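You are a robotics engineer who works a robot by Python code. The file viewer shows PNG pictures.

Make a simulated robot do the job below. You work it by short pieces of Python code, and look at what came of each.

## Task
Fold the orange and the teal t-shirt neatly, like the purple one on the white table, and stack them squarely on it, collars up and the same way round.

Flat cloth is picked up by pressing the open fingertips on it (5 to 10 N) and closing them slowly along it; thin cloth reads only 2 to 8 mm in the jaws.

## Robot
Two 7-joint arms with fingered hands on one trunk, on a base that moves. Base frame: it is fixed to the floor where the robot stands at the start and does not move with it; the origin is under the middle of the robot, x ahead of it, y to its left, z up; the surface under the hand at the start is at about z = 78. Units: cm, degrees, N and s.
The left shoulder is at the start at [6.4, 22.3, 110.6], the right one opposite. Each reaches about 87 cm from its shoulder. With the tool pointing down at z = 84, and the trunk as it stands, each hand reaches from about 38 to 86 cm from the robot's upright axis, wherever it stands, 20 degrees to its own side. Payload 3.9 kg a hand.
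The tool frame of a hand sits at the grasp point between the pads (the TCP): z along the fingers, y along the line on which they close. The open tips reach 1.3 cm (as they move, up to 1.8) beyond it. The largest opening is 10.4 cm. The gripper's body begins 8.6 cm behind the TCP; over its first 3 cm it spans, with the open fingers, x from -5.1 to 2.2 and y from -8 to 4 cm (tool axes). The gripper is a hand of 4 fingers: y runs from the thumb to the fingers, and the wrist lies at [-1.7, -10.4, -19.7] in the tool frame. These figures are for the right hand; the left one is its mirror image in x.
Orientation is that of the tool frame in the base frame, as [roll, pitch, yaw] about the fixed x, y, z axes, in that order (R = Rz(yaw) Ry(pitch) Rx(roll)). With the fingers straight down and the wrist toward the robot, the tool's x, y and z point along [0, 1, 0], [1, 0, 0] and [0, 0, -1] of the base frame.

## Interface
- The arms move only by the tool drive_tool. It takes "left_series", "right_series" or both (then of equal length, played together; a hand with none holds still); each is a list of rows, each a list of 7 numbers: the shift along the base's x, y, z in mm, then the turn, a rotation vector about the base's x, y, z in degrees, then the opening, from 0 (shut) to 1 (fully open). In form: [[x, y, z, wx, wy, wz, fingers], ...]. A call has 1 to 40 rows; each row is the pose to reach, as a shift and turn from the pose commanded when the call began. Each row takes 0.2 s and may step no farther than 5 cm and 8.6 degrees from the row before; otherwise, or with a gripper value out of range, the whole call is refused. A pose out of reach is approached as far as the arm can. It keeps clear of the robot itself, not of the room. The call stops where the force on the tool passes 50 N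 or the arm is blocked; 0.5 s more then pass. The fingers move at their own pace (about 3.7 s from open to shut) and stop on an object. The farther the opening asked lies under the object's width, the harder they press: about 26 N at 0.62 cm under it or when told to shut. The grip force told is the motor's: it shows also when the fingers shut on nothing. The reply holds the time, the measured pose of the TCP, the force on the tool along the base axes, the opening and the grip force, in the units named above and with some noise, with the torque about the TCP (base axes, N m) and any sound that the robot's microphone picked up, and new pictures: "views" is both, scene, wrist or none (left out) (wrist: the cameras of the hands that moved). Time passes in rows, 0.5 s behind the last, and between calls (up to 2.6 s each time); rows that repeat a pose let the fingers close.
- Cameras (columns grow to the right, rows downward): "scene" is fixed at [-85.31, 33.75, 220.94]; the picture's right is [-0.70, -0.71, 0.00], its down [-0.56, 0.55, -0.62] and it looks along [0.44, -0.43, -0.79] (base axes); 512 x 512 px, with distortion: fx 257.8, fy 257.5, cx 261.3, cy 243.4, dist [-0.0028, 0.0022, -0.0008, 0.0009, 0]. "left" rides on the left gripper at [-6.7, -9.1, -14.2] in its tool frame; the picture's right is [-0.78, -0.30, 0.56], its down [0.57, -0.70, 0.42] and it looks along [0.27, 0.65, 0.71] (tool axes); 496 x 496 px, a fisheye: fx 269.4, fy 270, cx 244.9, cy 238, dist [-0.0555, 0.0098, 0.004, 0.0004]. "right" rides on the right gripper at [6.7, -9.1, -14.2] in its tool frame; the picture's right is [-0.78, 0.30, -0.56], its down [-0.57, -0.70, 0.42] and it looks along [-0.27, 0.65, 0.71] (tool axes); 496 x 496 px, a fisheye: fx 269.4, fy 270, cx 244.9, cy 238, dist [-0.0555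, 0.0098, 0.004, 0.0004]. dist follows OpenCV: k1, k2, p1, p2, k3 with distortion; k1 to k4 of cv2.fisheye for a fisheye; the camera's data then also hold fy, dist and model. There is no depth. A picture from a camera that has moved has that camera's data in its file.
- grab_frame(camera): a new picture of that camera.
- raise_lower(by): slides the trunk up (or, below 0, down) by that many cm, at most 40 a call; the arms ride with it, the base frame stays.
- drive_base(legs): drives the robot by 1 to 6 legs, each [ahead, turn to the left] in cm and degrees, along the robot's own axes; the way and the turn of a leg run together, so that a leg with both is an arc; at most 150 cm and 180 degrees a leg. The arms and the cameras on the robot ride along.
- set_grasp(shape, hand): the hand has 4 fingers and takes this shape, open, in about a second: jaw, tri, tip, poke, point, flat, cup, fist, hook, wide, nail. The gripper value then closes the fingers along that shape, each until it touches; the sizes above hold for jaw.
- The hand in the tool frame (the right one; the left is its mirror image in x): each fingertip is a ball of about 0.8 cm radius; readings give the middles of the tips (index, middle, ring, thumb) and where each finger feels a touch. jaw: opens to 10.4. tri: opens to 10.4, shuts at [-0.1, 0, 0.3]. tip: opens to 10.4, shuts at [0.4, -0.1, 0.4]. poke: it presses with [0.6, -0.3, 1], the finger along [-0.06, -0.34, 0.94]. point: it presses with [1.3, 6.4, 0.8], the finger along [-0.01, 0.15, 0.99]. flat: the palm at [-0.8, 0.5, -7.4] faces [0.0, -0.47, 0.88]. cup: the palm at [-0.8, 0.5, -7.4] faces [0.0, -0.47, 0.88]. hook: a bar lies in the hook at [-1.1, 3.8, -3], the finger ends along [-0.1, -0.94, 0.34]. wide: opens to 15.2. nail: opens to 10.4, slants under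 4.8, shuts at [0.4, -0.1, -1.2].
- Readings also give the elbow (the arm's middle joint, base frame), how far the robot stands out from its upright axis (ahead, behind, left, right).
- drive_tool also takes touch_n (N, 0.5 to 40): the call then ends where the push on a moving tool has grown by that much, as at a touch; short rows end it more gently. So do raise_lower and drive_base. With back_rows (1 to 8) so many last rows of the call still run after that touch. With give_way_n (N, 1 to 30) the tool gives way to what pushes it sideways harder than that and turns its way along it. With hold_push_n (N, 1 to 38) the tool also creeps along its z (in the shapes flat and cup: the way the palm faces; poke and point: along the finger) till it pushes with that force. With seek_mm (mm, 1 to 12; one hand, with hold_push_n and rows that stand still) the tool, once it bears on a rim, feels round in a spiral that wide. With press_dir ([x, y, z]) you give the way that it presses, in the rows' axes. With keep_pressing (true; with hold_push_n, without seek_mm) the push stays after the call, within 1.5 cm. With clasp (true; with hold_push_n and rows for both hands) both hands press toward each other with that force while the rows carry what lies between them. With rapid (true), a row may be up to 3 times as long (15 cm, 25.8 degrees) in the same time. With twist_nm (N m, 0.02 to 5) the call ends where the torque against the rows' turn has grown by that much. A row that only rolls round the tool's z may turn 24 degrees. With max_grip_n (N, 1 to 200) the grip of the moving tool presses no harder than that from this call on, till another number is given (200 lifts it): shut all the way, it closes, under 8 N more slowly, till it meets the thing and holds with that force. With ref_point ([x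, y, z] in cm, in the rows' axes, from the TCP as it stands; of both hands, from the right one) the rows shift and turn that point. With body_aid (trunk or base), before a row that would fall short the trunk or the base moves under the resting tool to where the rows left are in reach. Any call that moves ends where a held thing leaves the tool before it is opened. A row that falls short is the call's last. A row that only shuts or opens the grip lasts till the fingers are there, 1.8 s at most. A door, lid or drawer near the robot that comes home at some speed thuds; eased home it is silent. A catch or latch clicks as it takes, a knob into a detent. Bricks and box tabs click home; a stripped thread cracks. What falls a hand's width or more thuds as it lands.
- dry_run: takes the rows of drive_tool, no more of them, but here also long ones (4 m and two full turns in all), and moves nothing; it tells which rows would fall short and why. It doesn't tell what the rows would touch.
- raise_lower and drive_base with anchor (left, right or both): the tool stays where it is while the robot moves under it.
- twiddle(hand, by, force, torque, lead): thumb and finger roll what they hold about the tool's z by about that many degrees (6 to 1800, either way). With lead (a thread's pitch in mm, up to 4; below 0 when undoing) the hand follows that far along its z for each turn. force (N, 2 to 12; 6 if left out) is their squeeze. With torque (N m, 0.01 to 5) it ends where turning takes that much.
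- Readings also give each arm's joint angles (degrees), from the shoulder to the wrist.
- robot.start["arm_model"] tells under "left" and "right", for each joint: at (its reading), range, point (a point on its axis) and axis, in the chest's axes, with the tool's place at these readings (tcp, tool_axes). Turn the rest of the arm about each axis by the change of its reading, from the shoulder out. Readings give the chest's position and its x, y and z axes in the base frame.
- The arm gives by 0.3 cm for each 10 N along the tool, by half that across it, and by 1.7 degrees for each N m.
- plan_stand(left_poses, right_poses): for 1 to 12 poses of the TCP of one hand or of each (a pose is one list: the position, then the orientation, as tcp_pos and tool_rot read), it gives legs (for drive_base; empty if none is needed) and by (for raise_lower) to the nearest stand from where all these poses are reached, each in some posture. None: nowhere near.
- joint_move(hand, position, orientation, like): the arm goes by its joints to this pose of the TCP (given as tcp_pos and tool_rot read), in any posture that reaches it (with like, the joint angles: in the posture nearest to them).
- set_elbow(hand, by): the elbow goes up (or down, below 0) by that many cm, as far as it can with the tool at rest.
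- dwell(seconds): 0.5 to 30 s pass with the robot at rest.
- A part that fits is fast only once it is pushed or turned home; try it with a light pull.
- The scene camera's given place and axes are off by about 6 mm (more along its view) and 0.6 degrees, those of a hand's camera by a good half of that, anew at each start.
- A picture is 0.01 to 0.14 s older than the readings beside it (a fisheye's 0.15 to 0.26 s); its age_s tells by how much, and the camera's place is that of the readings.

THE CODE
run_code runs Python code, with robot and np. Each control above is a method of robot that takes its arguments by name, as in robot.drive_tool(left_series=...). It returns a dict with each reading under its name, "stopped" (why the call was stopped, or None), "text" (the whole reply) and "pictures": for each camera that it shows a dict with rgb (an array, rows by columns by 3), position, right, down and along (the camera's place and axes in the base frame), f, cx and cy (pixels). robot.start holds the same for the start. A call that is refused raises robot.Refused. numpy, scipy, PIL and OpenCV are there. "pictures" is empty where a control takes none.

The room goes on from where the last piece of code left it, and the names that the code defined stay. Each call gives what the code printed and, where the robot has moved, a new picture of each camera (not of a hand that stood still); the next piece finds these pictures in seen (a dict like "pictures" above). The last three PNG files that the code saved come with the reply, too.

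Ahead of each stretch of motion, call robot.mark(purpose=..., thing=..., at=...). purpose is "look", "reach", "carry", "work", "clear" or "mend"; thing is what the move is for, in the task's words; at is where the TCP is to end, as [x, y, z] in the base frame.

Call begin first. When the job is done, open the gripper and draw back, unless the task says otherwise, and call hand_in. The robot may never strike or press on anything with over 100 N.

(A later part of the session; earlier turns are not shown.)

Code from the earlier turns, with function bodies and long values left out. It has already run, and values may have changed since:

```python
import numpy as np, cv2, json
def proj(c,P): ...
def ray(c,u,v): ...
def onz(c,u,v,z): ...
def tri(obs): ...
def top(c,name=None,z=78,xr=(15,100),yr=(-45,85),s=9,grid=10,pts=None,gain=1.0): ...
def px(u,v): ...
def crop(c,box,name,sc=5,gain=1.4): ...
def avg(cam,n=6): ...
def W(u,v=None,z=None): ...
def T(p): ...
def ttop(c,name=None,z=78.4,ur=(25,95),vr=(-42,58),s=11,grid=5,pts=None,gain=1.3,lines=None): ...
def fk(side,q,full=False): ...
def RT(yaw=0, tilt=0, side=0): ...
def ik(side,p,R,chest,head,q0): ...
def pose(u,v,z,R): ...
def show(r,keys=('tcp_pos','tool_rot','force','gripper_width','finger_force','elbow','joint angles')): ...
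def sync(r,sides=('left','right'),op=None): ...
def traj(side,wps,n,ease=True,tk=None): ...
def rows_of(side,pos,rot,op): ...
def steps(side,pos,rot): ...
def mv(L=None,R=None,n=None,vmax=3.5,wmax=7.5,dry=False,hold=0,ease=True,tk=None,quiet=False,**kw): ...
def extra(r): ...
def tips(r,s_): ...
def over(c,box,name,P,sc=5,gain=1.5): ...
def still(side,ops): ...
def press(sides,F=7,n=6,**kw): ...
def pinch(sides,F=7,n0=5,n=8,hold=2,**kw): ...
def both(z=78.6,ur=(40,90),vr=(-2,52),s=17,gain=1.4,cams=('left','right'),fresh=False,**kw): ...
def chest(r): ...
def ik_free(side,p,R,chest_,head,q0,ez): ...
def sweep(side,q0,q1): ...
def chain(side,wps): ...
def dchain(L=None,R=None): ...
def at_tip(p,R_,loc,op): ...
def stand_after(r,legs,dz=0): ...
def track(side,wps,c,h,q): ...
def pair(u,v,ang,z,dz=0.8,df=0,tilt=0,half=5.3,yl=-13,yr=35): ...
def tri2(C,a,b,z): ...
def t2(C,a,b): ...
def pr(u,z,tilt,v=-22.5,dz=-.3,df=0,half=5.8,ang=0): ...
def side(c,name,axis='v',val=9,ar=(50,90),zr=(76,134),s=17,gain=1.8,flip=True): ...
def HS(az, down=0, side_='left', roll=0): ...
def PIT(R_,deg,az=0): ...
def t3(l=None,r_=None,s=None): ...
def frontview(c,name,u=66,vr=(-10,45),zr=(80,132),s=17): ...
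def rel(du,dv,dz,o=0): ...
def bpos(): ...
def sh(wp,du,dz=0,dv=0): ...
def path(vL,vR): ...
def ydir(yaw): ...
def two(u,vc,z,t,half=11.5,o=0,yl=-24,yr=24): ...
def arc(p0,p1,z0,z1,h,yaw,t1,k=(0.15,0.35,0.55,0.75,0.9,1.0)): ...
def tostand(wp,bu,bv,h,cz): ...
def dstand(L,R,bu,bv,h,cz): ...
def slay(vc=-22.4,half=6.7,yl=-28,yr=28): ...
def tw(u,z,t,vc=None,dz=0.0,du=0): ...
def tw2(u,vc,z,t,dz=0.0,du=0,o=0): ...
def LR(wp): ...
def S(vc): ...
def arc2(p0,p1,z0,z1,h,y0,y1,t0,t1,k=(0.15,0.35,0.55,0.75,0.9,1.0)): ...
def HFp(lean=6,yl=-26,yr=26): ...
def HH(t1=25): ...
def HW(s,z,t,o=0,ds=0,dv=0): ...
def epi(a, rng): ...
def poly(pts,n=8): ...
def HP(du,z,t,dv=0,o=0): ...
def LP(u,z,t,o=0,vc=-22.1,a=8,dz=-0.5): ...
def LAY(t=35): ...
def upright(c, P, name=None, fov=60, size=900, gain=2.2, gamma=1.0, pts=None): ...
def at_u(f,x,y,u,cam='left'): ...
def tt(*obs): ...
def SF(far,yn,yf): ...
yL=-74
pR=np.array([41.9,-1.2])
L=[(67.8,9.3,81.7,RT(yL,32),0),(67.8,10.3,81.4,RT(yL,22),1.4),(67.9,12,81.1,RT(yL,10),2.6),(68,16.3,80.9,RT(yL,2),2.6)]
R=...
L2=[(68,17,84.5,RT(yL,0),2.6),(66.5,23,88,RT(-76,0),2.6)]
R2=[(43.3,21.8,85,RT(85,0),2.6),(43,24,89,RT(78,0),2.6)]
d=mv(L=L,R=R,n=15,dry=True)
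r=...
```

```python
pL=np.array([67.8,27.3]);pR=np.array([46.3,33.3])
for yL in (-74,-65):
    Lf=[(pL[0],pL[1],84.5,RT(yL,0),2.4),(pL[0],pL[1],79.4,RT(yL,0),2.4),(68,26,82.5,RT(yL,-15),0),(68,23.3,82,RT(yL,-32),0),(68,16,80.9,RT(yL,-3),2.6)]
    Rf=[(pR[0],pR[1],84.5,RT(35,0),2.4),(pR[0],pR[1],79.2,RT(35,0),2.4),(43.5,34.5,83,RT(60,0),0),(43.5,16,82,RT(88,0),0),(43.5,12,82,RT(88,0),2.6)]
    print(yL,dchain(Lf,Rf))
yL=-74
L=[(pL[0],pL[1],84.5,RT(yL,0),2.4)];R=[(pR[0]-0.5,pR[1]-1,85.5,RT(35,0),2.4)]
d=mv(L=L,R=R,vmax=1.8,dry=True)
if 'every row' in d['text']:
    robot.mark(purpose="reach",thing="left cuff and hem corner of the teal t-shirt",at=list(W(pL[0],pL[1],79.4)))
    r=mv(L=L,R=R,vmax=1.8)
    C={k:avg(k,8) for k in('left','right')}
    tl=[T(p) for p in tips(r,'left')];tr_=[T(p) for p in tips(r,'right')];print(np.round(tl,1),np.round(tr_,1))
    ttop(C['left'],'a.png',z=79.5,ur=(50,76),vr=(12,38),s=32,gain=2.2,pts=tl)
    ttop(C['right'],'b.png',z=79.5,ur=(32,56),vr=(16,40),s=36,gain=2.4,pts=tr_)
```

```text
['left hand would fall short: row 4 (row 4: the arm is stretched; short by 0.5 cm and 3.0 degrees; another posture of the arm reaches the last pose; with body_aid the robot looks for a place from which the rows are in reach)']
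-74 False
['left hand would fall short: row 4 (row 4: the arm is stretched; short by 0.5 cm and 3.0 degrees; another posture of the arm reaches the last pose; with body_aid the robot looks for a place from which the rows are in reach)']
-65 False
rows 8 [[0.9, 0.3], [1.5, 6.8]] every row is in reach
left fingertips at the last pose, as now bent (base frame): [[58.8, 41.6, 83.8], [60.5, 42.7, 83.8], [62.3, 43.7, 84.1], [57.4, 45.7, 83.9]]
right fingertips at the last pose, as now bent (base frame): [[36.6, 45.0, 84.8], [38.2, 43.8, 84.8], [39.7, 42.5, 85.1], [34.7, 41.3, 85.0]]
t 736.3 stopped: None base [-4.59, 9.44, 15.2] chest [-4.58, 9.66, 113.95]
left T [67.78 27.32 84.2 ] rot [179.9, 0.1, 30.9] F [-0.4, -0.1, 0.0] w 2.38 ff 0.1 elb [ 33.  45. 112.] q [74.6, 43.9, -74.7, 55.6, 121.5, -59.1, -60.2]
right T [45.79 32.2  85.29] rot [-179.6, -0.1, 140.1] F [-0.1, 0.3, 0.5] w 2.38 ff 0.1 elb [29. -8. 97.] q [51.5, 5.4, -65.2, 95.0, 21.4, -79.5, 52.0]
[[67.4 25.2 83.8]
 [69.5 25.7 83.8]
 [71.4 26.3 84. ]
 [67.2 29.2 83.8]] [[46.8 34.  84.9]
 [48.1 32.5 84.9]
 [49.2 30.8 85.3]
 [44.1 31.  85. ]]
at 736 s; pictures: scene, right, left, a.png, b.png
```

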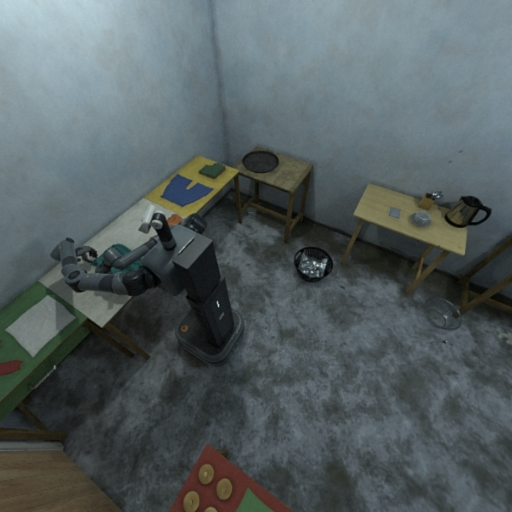

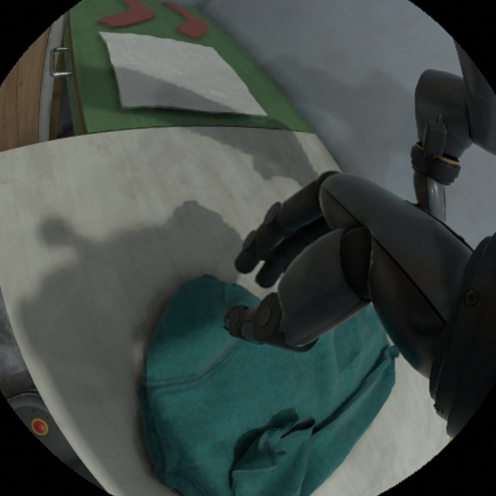

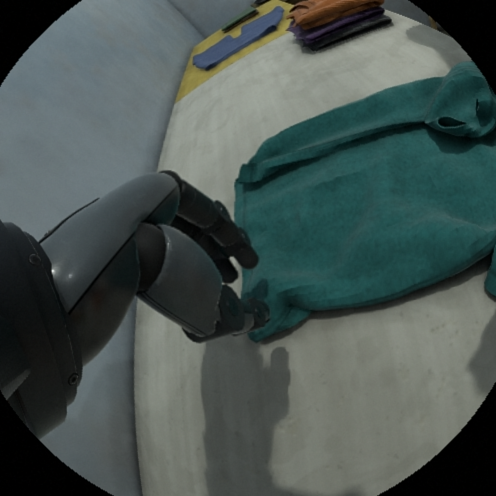

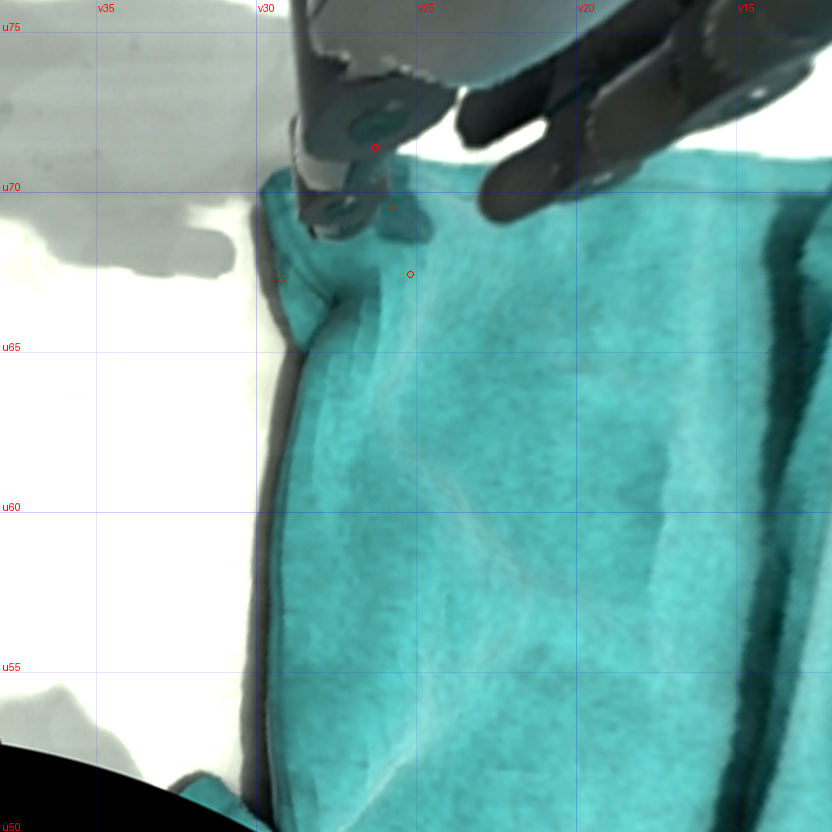

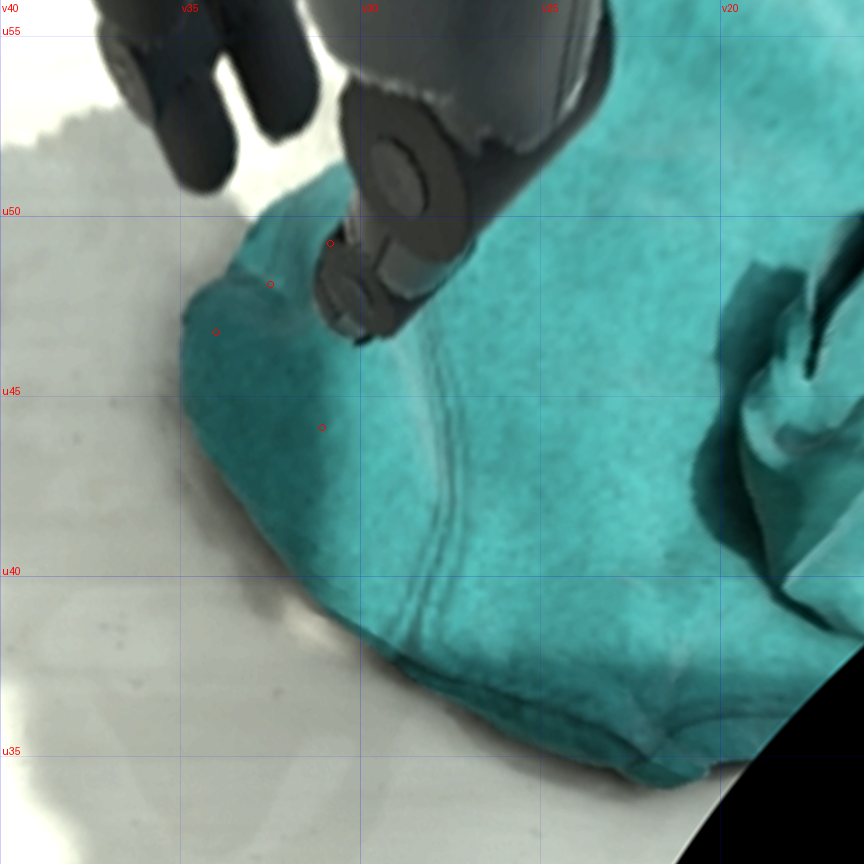

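```python
pL=np.array([68.0,27.5]);pR=np.array([46.1,33.6])
r=mv(L=[(pL[0],pL[1],80.1,RT(yL,0),2.4)],R=[(pR[0]+0.2,pR[1],83,RT(35,0),2.4),(pR[0],pR[1],79.9,RT(35,0),2.4)],vmax=1.2,quiet=True)
r=pinch(['left','right'],F=7,n0=4,n=7);show(r)
L=[(68,27.5,80.5,RT(yL,0),0),(68,27.4,81.3,RT(yL,-4),0),(68,26.6,82.4,RT(yL,-12),0)]
R=[(45.5,34.3,81,RT(42,0),0),(44.0,35.2,83,RT(55,0),0),(43.2,32.5,86,RT(68,0),0)]
d=mv(L=L,R=R,vmax=1.3,dry=True)
if min(r['left_gripper_width'],r['right_gripper_width'])>0.1 and 'every row' in d['text']:
    robot.mark(purpose="work",thing="fold in the left side of the teal t-shirt",at=list(W(42.3,15.5,82.5)))
    r=mv(L=L,R=R,vmax=1.3)
    C={k:avg(k,6) for k in('left','right')}
    f2=upright(C['right'],(43,29,81),'a.png',fov=70,gain=2.6)
    f3=upright(C['left'],(58,25,80),'b.png',fov=90,gain=2.4)
```

```text
t 742.9 stopped: None base [-4.59, 9.44, 15.2] chest [-4.71, 9.55, 113.96]
left T [68.01 27.37 79.56] rot [179.6, -0.2, 30.9] F [0.7, 0.5, 7.3] w 0.64 ff 25.9 elb [ 33.  42. 109.] q [70.6, 37.8, -72.1, 46.8, 119.9, -58.7, -65.8]
right T [46.03 33.51 78.91] rot [180.0, -0.1, 139.9] F [0.8, -1.1, 7.8] w 0.67 ff 26.2 elb [28. -7. 95.] q [48.4, 2.6, -69.9, 85.6, 16.9, -70.7, 53.5]
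rows 10 [[0.4, 2.6], [1.3, 4.9]] every row is in reach
left fingertips at the last pose, as now bent (base frame): [[58.7, 42.1, 81.4], [60.3, 43.1, 81.4], [61.7, 44.4, 81.6], [58.5, 43.7, 81.9]]
right fingertips at the last pose, as now bent (base frame): [[32.8, 43.7, 85.4], [34.7, 43.2, 85.4], [36.6, 42.8, 85.6], [33.5, 42.2, 85.7]]
t 745.5 stopped: None base [-4.59, 9.44, 15.2] chest [-4.57, 9.64, 113.96]
left T [67.99 26.74 81.87] rot [-167.5, 0.3, 31.3] F [-0.6, -0.1, 0.3] w 0.46 ff 26.8 elb [ 35.  40. 112.] q [77.5, 35.1, -79.3, 48.3, 111.7, -63.0, -53.1]
right T [43.26 32.42 85.66] rot [-179.7, -0.2, 172.8] F [0.5, 0.2, 0.3] w 0.52 ff 26.4 elb [ 31. -11.  98.] q [54.3, 11.8, -63.7, 99.2, 43.2, -68.0, 20.4]
at 746 s; pictures: scene, right, left, a.png, b.png
```

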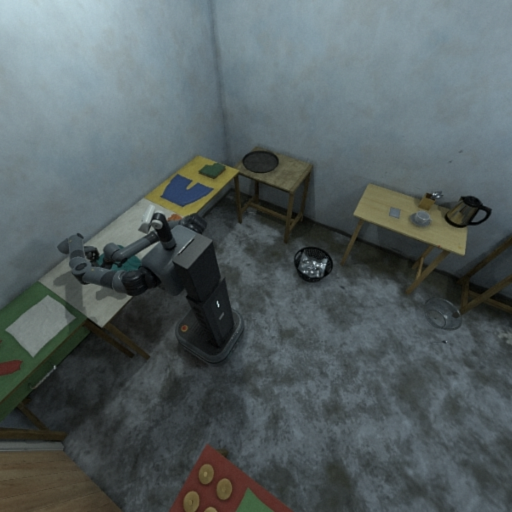

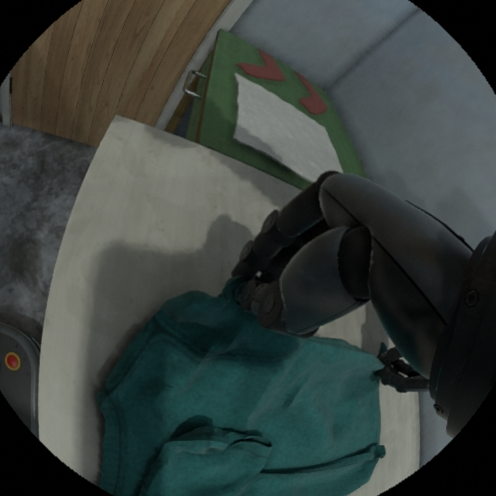

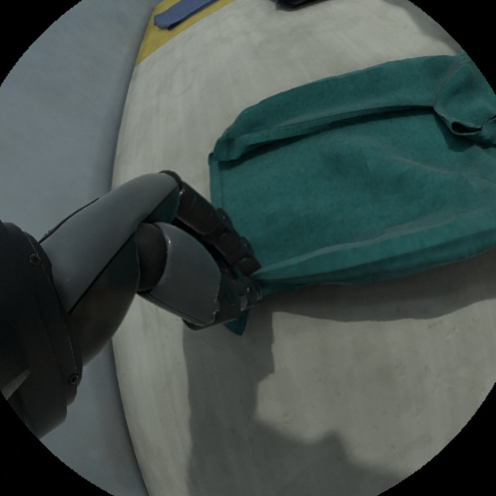

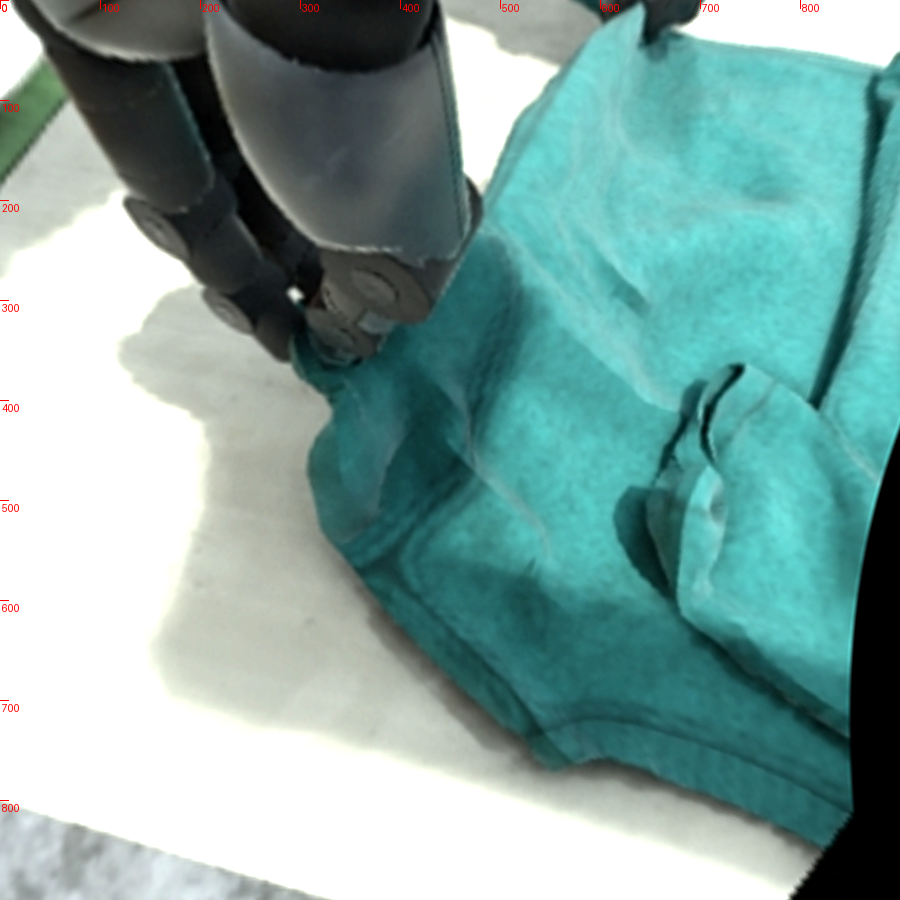

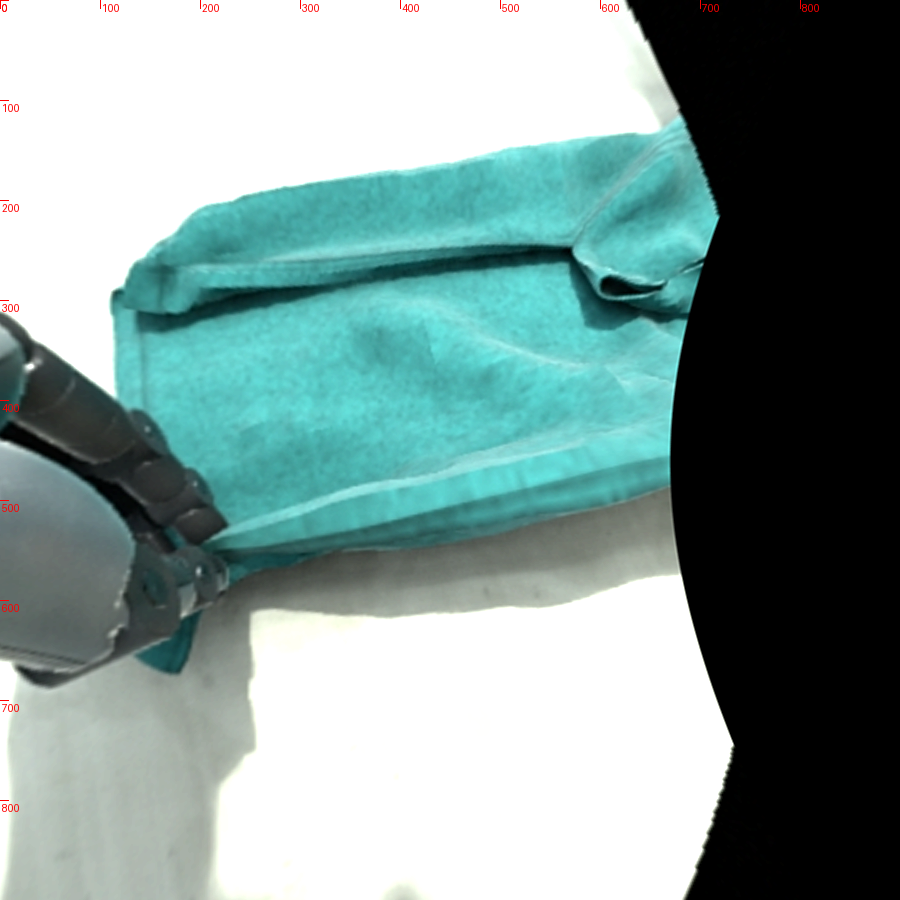

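```python
L=[(67.9,24.9,83.0,RT(yL,-21),0),(67.8,22.8,82.5,RT(yL,-24),0),(67.7,21.3,81.9,RT(yL,-22),0)]
R=[(42.8,26.5,87.8,RT(78,0),0),(42.4,20.3,86.5,RT(85,3),0),(42.2,16.3,83.0,RT(88,6),0)]
d=mv(L=L,R=R,vmax=1.4,dry=True)
if 'every row' in d['text']:
    r=mv(L=L,R=R,vmax=1.4)
    C={k:avg(k,6) for k in('left','right','scene')}
    ttop(C['left'],'a.png',z=79.2,ur=(40,76),vr=(0,36),s=25,gain=2)
    ttop(C['right'],'b.png',z=79.2,ur=(27,75),vr=(0,42),s=20,gain=2)
    ttop(C['scene'],'c.png',z=78.8,ur=(28,85),vr=(-15,50),s=14,gain=1.6)
```

```text
rows 19 [[0.5, 1.7], [1.4, 1.9]] every row is in reach
left fingertips at the last pose, as now bent (base frame): [[59.7, 37.0, 80.6], [61.3, 38.0, 80.7], [62.7, 39.4, 81.1], [59.6, 38.5, 81.5]]
right fingertips at the last pose, as now bent (base frame): [[35.7, 27.4, 82.5], [37.6, 27.7, 82.5], [39.5, 27.8, 82.6], [36.8, 26.3, 82.6]]
t 749.9 stopped: None base [-4.59, 9.44, 15.2] chest [-4.59, 9.66, 114.01]
left T [67.74 21.44 81.33] rot [-157.6, 0.3, 31.2] F [-0.7, -0.2, 0.2] w 0.46 ff 25.8 elb [ 36.  33. 112.] q [81.2, 20.8, -82.4, 36.4, 105.0, -68.0, -46.9]
right T [42.26 16.32 82.61] rot [174.3, 0.2, -167.0] F [0.6, 0.6, 0.2] w 0.52 ff 26.3 elb [ 25. -26.  98.] q [38.9, 40.3, -53.9, 118.9, 67.8, -59.4, -17.3]
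at 750 s; pictures: scene, right, left, a.png, b.png, c.png
```

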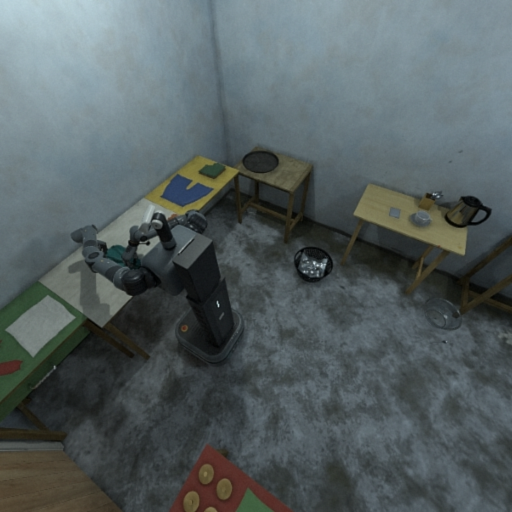

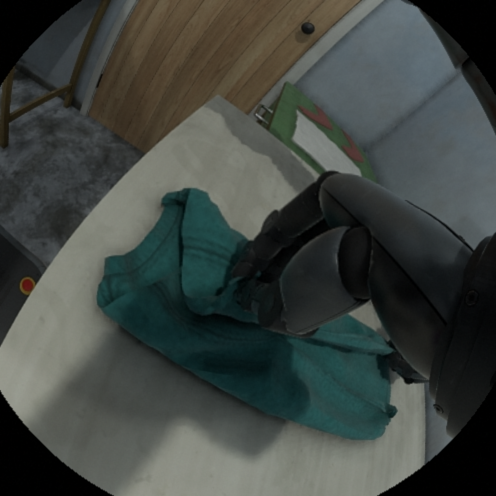

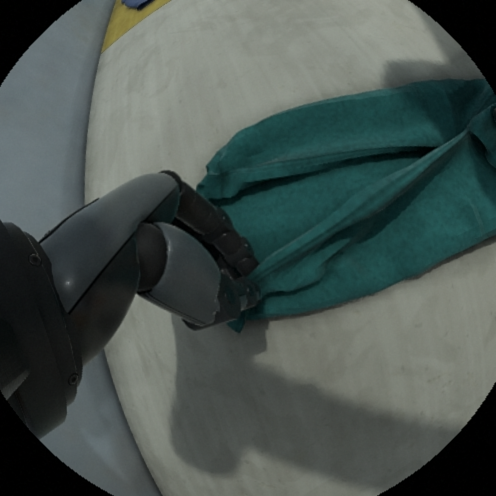

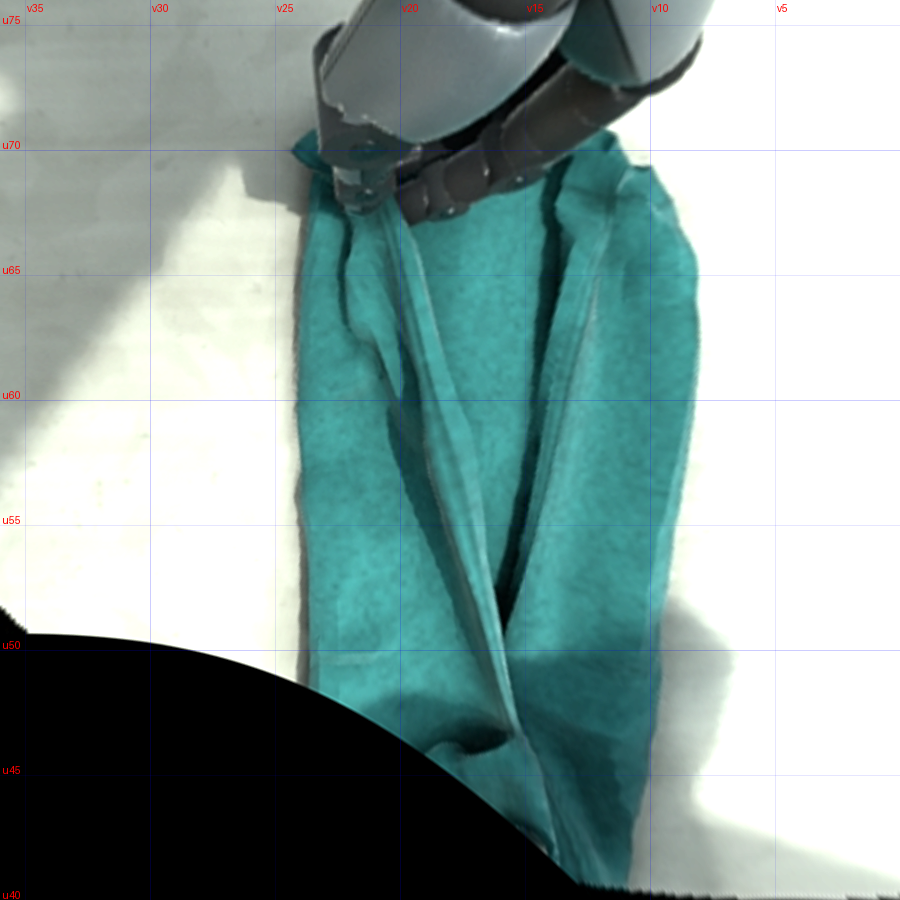

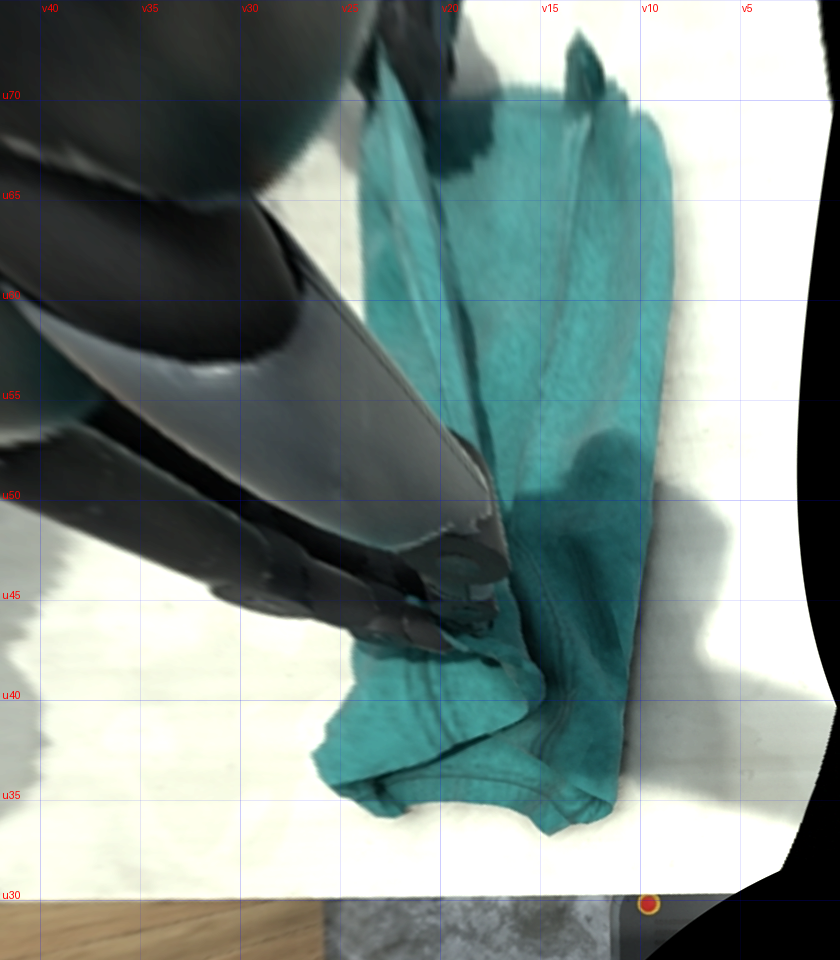

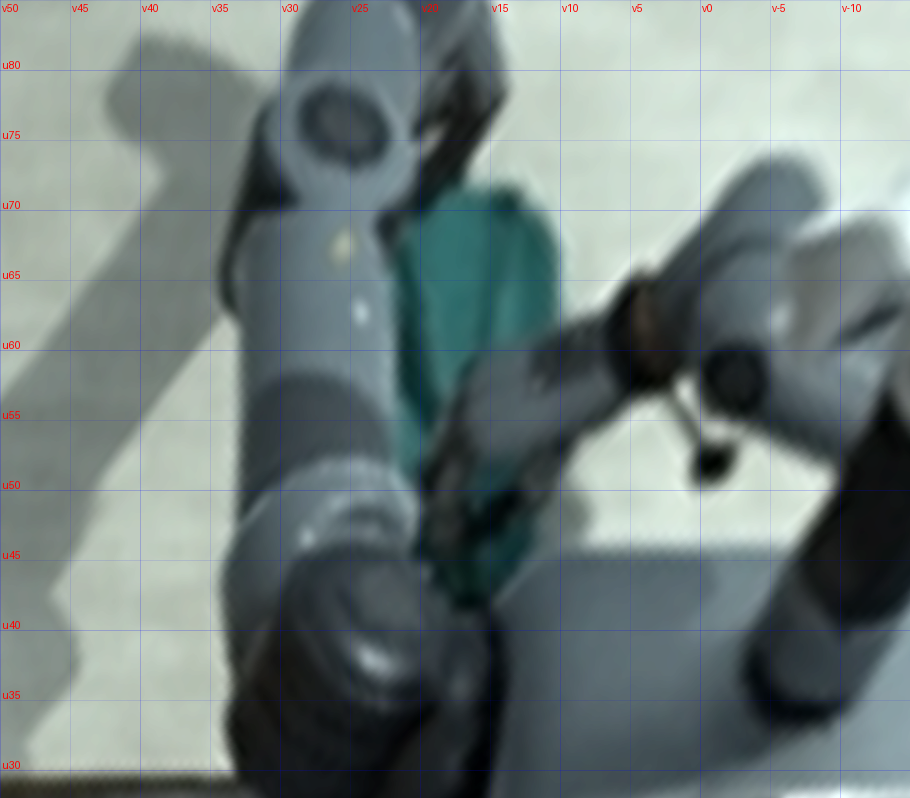

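```python
R=[(42.5,19.5,85.8,RT(86,3),0),(42.9,25.5,86.3,RT(84,0),0),(43.2,30.0,83.6,RT(82,0),0),(43.1,27.2,84.8,RT(84,0),0),(42.8,23.3,84.4,RT(86,0),0),(42.6,20.6,82.6,RT(88,0),0)]
L=[(67.8,21.8,82.0,RT(yL,-22),0),(67.8,23,82.6,RT(yL,-22),0),(67.8,23.8,82.7,RT(yL,-22),0),(67.8,23.2,82.6,RT(yL,-22),0),(67.8,22.4,82.2,RT(yL,-22),0),(67.7,21.7,81.8,RT(yL,-22),0)]
d=mv(L=L,R=R,vmax=1.5,dry=True)
if 'every row' in d['text']:
    robot.mark(purpose="mend",thing="left crease of the teal t-shirt",at=list(W(42.6,20.6,82.6)))
    r=mv(L=L,R=R,vmax=1.5)
    C={k:avg(k,6) for k in('left','right','scene')}
    ttop(C['left'],'a.png',z=79.2,ur=(40,76),vr=(0,36),s=25,gain=2)
    ttop(C['right'],'b.png',z=79.5,ur=(27,60),vr=(3,36),s=28,gain=2.2)
```

```text
rows 35 [[0.3, 0.0], [1.5, 0.7]] every row is in reach
left fingertips at the last pose, as now bent (base frame): [[59.6, 37.4, 80.5], [61.2, 38.4, 80.6], [62.6, 39.7, 81.0], [59.5, 38.9, 81.4]]
right fingertips at the last pose, as now bent (base frame): [[35.0, 31.6, 82.0], [36.8, 31.9, 82.0], [38.8, 32.1, 82.2], [36.0, 30.6, 82.3]]
t 757.5 stopped: None base [-4.59, 9.44, 15.2] chest [-4.56, 9.62, 114.1]
left T [67.7  21.84 81.29] rot [-157.5, 0.2, 31.2] F [-0.7, 0.3, 0.3] w 0.46 ff 25.7 elb [ 36.  33. 112.] q [81.5, 21.7, -83.9, 37.4, 106.3, -67.3, -46.9]
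right T [42.7  20.55 82.26] rot [-179.9, 0.1, -166.9] F [0.4, 0.0, 0.5] w 0.52 ff 26.0 elb [ 29. -21.  98.] q [46.3, 31.7, -59.4, 111.8, 63.4, -63.7, -11.1]
at 758 s; pictures: scene, right, left, a.png, b.png
```

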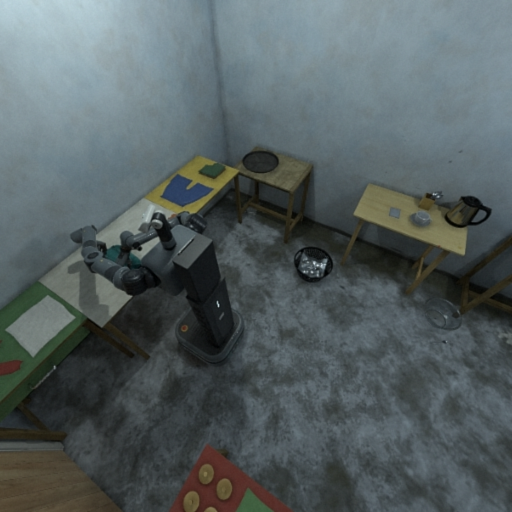

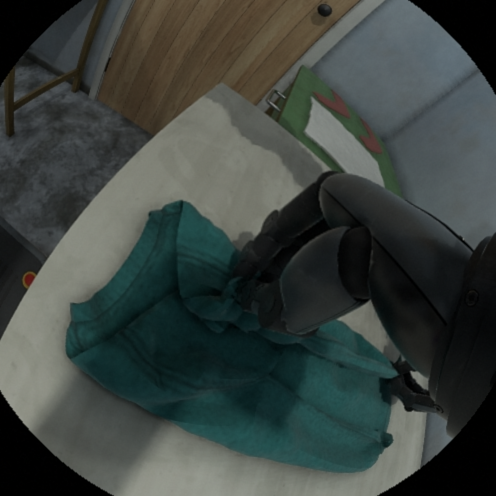

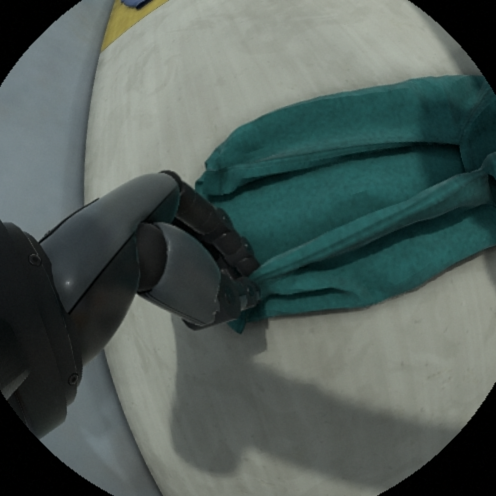

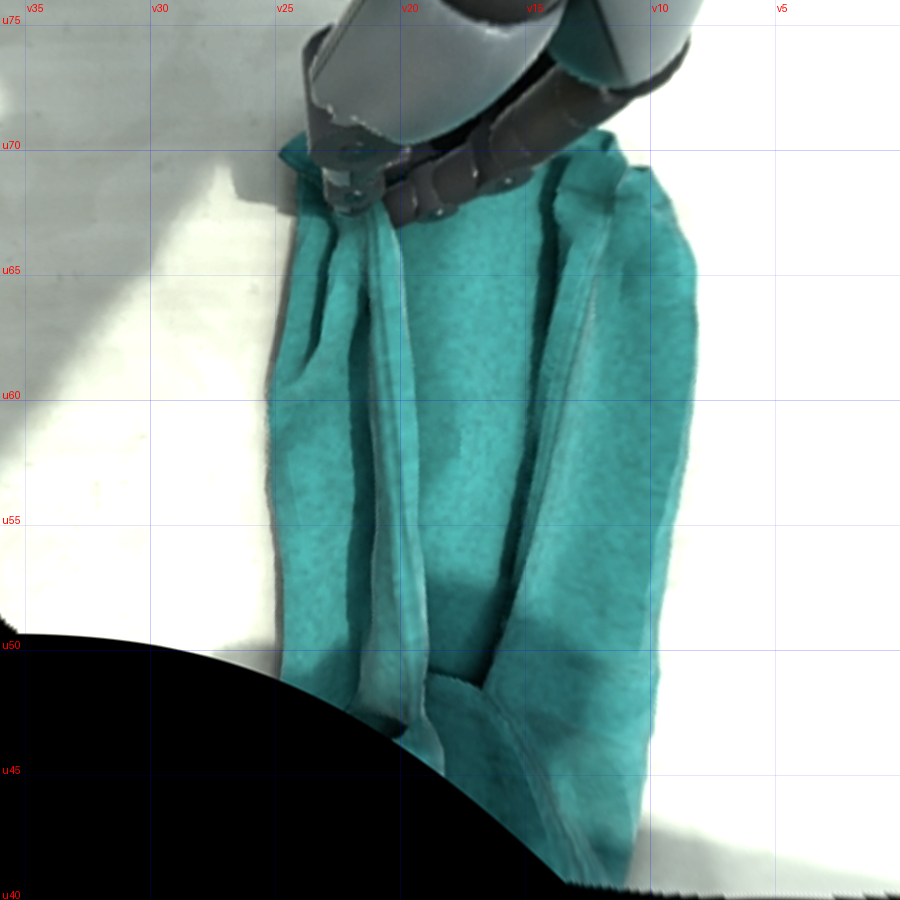

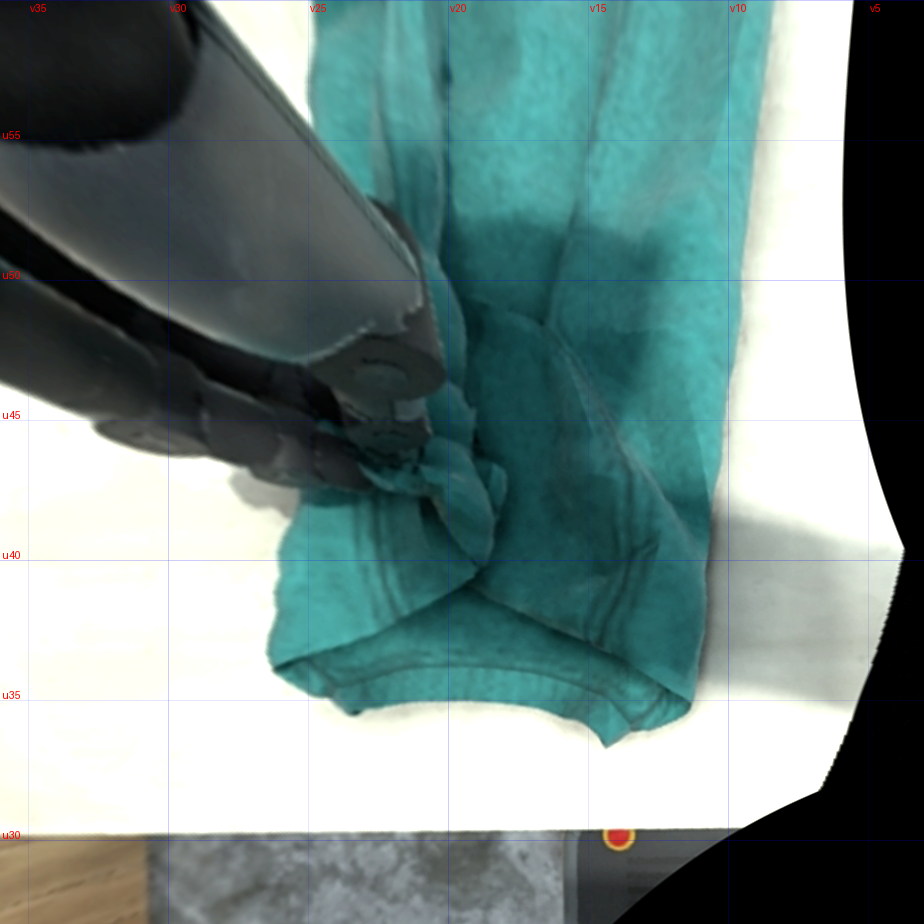

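```python
L=[(67.7,21.0,81.4,RT(yL,-14),1.0),(67.6,19.6,81.2,RT(yL,-2),2.0),(67.4,16.6,81.2,RT(yL,10),2.0)]
R=[(42.7,19.8,82.4,RT(88,0),1.3),(42.6,18.4,82.3,RT(88,-3),2.4),(42.4,15.2,82.4,RT(88,-5),2.4)]
L2=[(67.2,16.6,85,RT(yL,8),2.2),(64,25,90,RT(-50,4),2.6)];R2=[(42.4,15,86,RT(88,-3),2.4),(46,11,91,RT(55,0),2.6)]
d=mv(L=L,R=R,n=13,dry=True)
if 'every row' in d['text'] and dchain(L+L2,R+R2):
    robot.mark(purpose="clear",thing="left side of the teal t-shirt",at=list(W(64,25,90)))
    r=mv(L=L,R=R,n=13,quiet=True)
    r=mv(L=L2,R=R2,vmax=2.0)
    C={k:avg(k,8) for k in('left','right','scene')}
    ttop(C['left'],'a.png',z=79.4,ur=(44,76),vr=(2,34),s=28,gain=2)
    ttop(C['right'],'b.png',z=79.5,ur=(29,75),vr=(0,36),s=21,gain=2.1)
```

```text
rows 13 [[0.7, 3.5], [0.8, 0.9]] every row is in reach
left fingertips at the last pose, as now bent (base frame): [[60.7, 32.1, 80.5], [62.3, 33.2, 80.6], [63.7, 34.7, 80.7], [60.5, 33.9, 80.5]]
right fingertips at the last pose, as now bent (base frame): [[36.2, 26.3, 81.7], [38.0, 26.6, 81.7], [40.0, 26.8, 81.9], [37.2, 25.4, 82.1]]
['every row is in reach']
t 764.2 stopped: None base [-4.59, 9.44, 15.2] chest [-4.57, 9.65, 114.08]
left T [63.98 25.19 89.48] rot [176.5, 0.4, 55.2] F [0.0, -0.1, 0.2] w 2.61 ff 0.0 elb [ 28.  52. 119.] q [81.9, 64.2, -88.6, 94.5, 102.4, -33.1, -8.7]
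right T [46.07 10.96 90.63] rot [-179.6, -0.2, 159.8] F [0.1, 0.0, 0.4] w 2.52 ff 0.0 elb [ 26. -28. 100.] q [41.3, 45.8, -47.5, 128.1, 52.2, -72.6, 22.2]
at 764 s; pictures: scene, right, left, a.png, b.png
```

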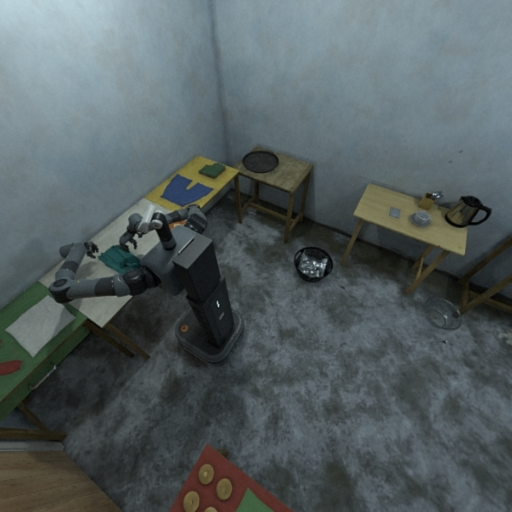

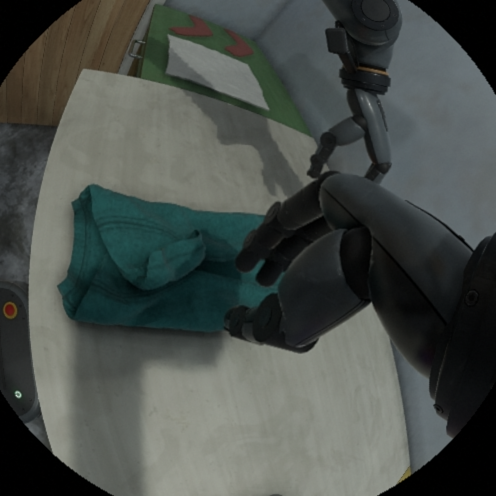

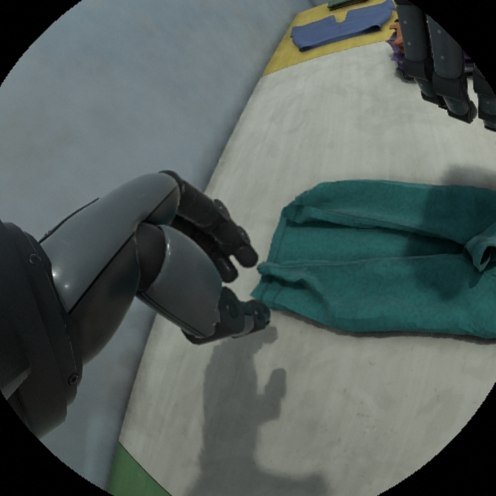

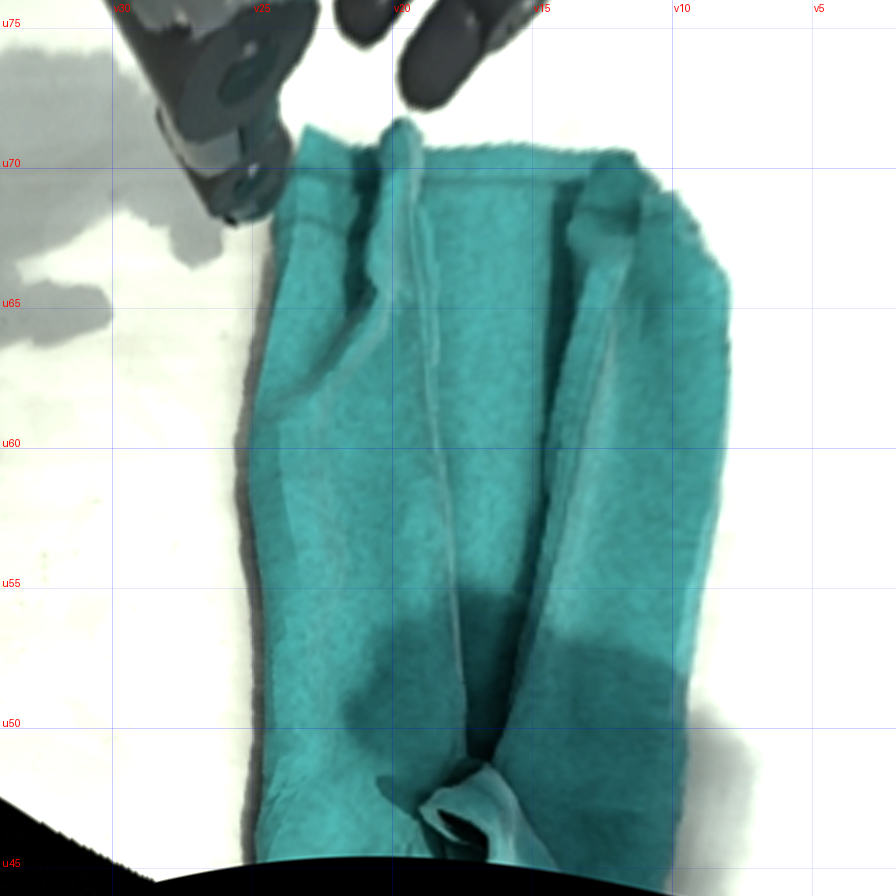

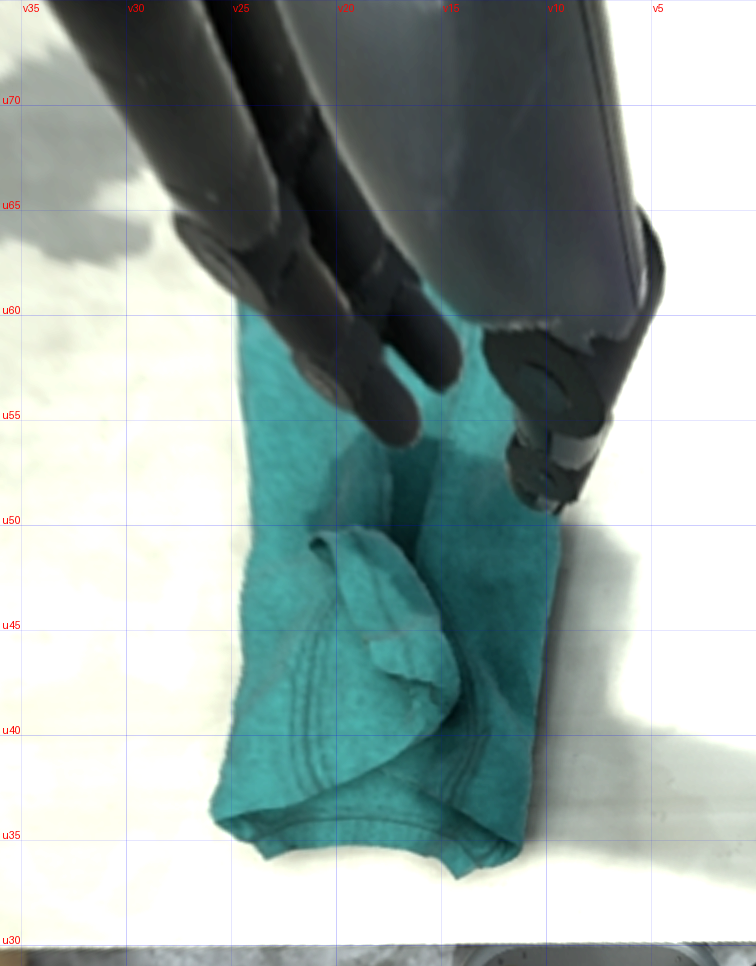

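```python
YL,YR=-26,18
pL=np.array([67.2,21.2]);pR=np.array([66.4,11.0])
AX=np.array([np.cos(np.radians(-4)),np.sin(np.radians(-4))]);qL,qR=pL,pR
L=[(pL[0],pL[1],84.8,RT(YL,0),2.8)];R=[(56,9,90,RT(35,0),2.7),(pR[0],pR[1],84.3,RT(YR,0),2.8)]
Lf,Rf=LR([HW(0,79.8,0),HW(-4,87,5),HW(-11,92,12),HW(-18,89,22),HW(-23,82.6,25),HW(-29,81.6,0,2.8),HW(-28,85,0,2.8),HW(-18,89,0,3.8)])
ok=dchain(L*2+Lf,R+Rf)
d=mv(L=L,R=R,vmax=2.2,dry=True)
if ok and 'every row' in d['text']:
    robot.mark(purpose="reach",thing="hem of the teal t-shirt",at=list(W(pL[0],pL[1],79.8)))
    r=mv(L=L,R=R,vmax=2.2)
    C={k:avg(k,8) for k in('left','right')}
    tp=[T(p) for s_ in('left','right') for p in tips(r,s_)];print(np.round(tp,1))
    ttop(C['left'],'a.png',z=79.2,ur=(56,76),vr=(4,28),s=38,gain=2.3,pts=tp)
    ttop(C['right'],'b.png',z=79.2,ur=(56,76),vr=(4,28),s=38,gain=2.3,pts=tp)
```

```text
['every row is in reach']
rows 13 [[0.7, 2.4], [2.2, 3.9]] every row is in reach
left fingertips at the last pose, as now bent (base frame): [[61.3, 36.6, 83.9], [61.7, 38.6, 83.9], [62.1, 40.6, 84.2], [57.3, 38.4, 84.0]]
right fingertips at the last pose, as now bent (base frame): [[62.7, 29.6, 83.6], [63.8, 27.9, 83.6], [64.9, 26.2, 83.9], [59.7, 26.5, 83.7]]
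t 767.4 stopped: None base [-4.59, 9.44, 15.2] chest [-4.6, 9.68, 113.9]
left T [67.21 21.36 84.24] rot [-179.5, 0.4, 79.0] F [-0.6, 0.2, 0.5] w 2.78 ff 0.0 elb [ 32.  47. 117.] q [84.6, 51.3, -100.7, 88.3, 69.0, -31.4, 44.8]
right T [66.4  10.99 83.93] rot [-179.7, 0.4, 123.0] F [0.2, -0.1, 0.4] w 2.73 ff 0.0 elb [ 31. -17. 100.] q [54.2, 25.4, -54.1, 80.7, 33.8, -65.8, 42.6]
[[68.7 19.6 83.8]
 [69.6 21.4 83.8]
 [70.4 23.3 84.1]
 [65.2 22.4 83.9]
 [68.2 12.5 83.5]
 [68.8 10.6 83.6]
 [69.4  8.7 83.9]
 [64.2 10.3 83.6]]
at 767 s; pictures: scene, right, left, a.png, b.png
```

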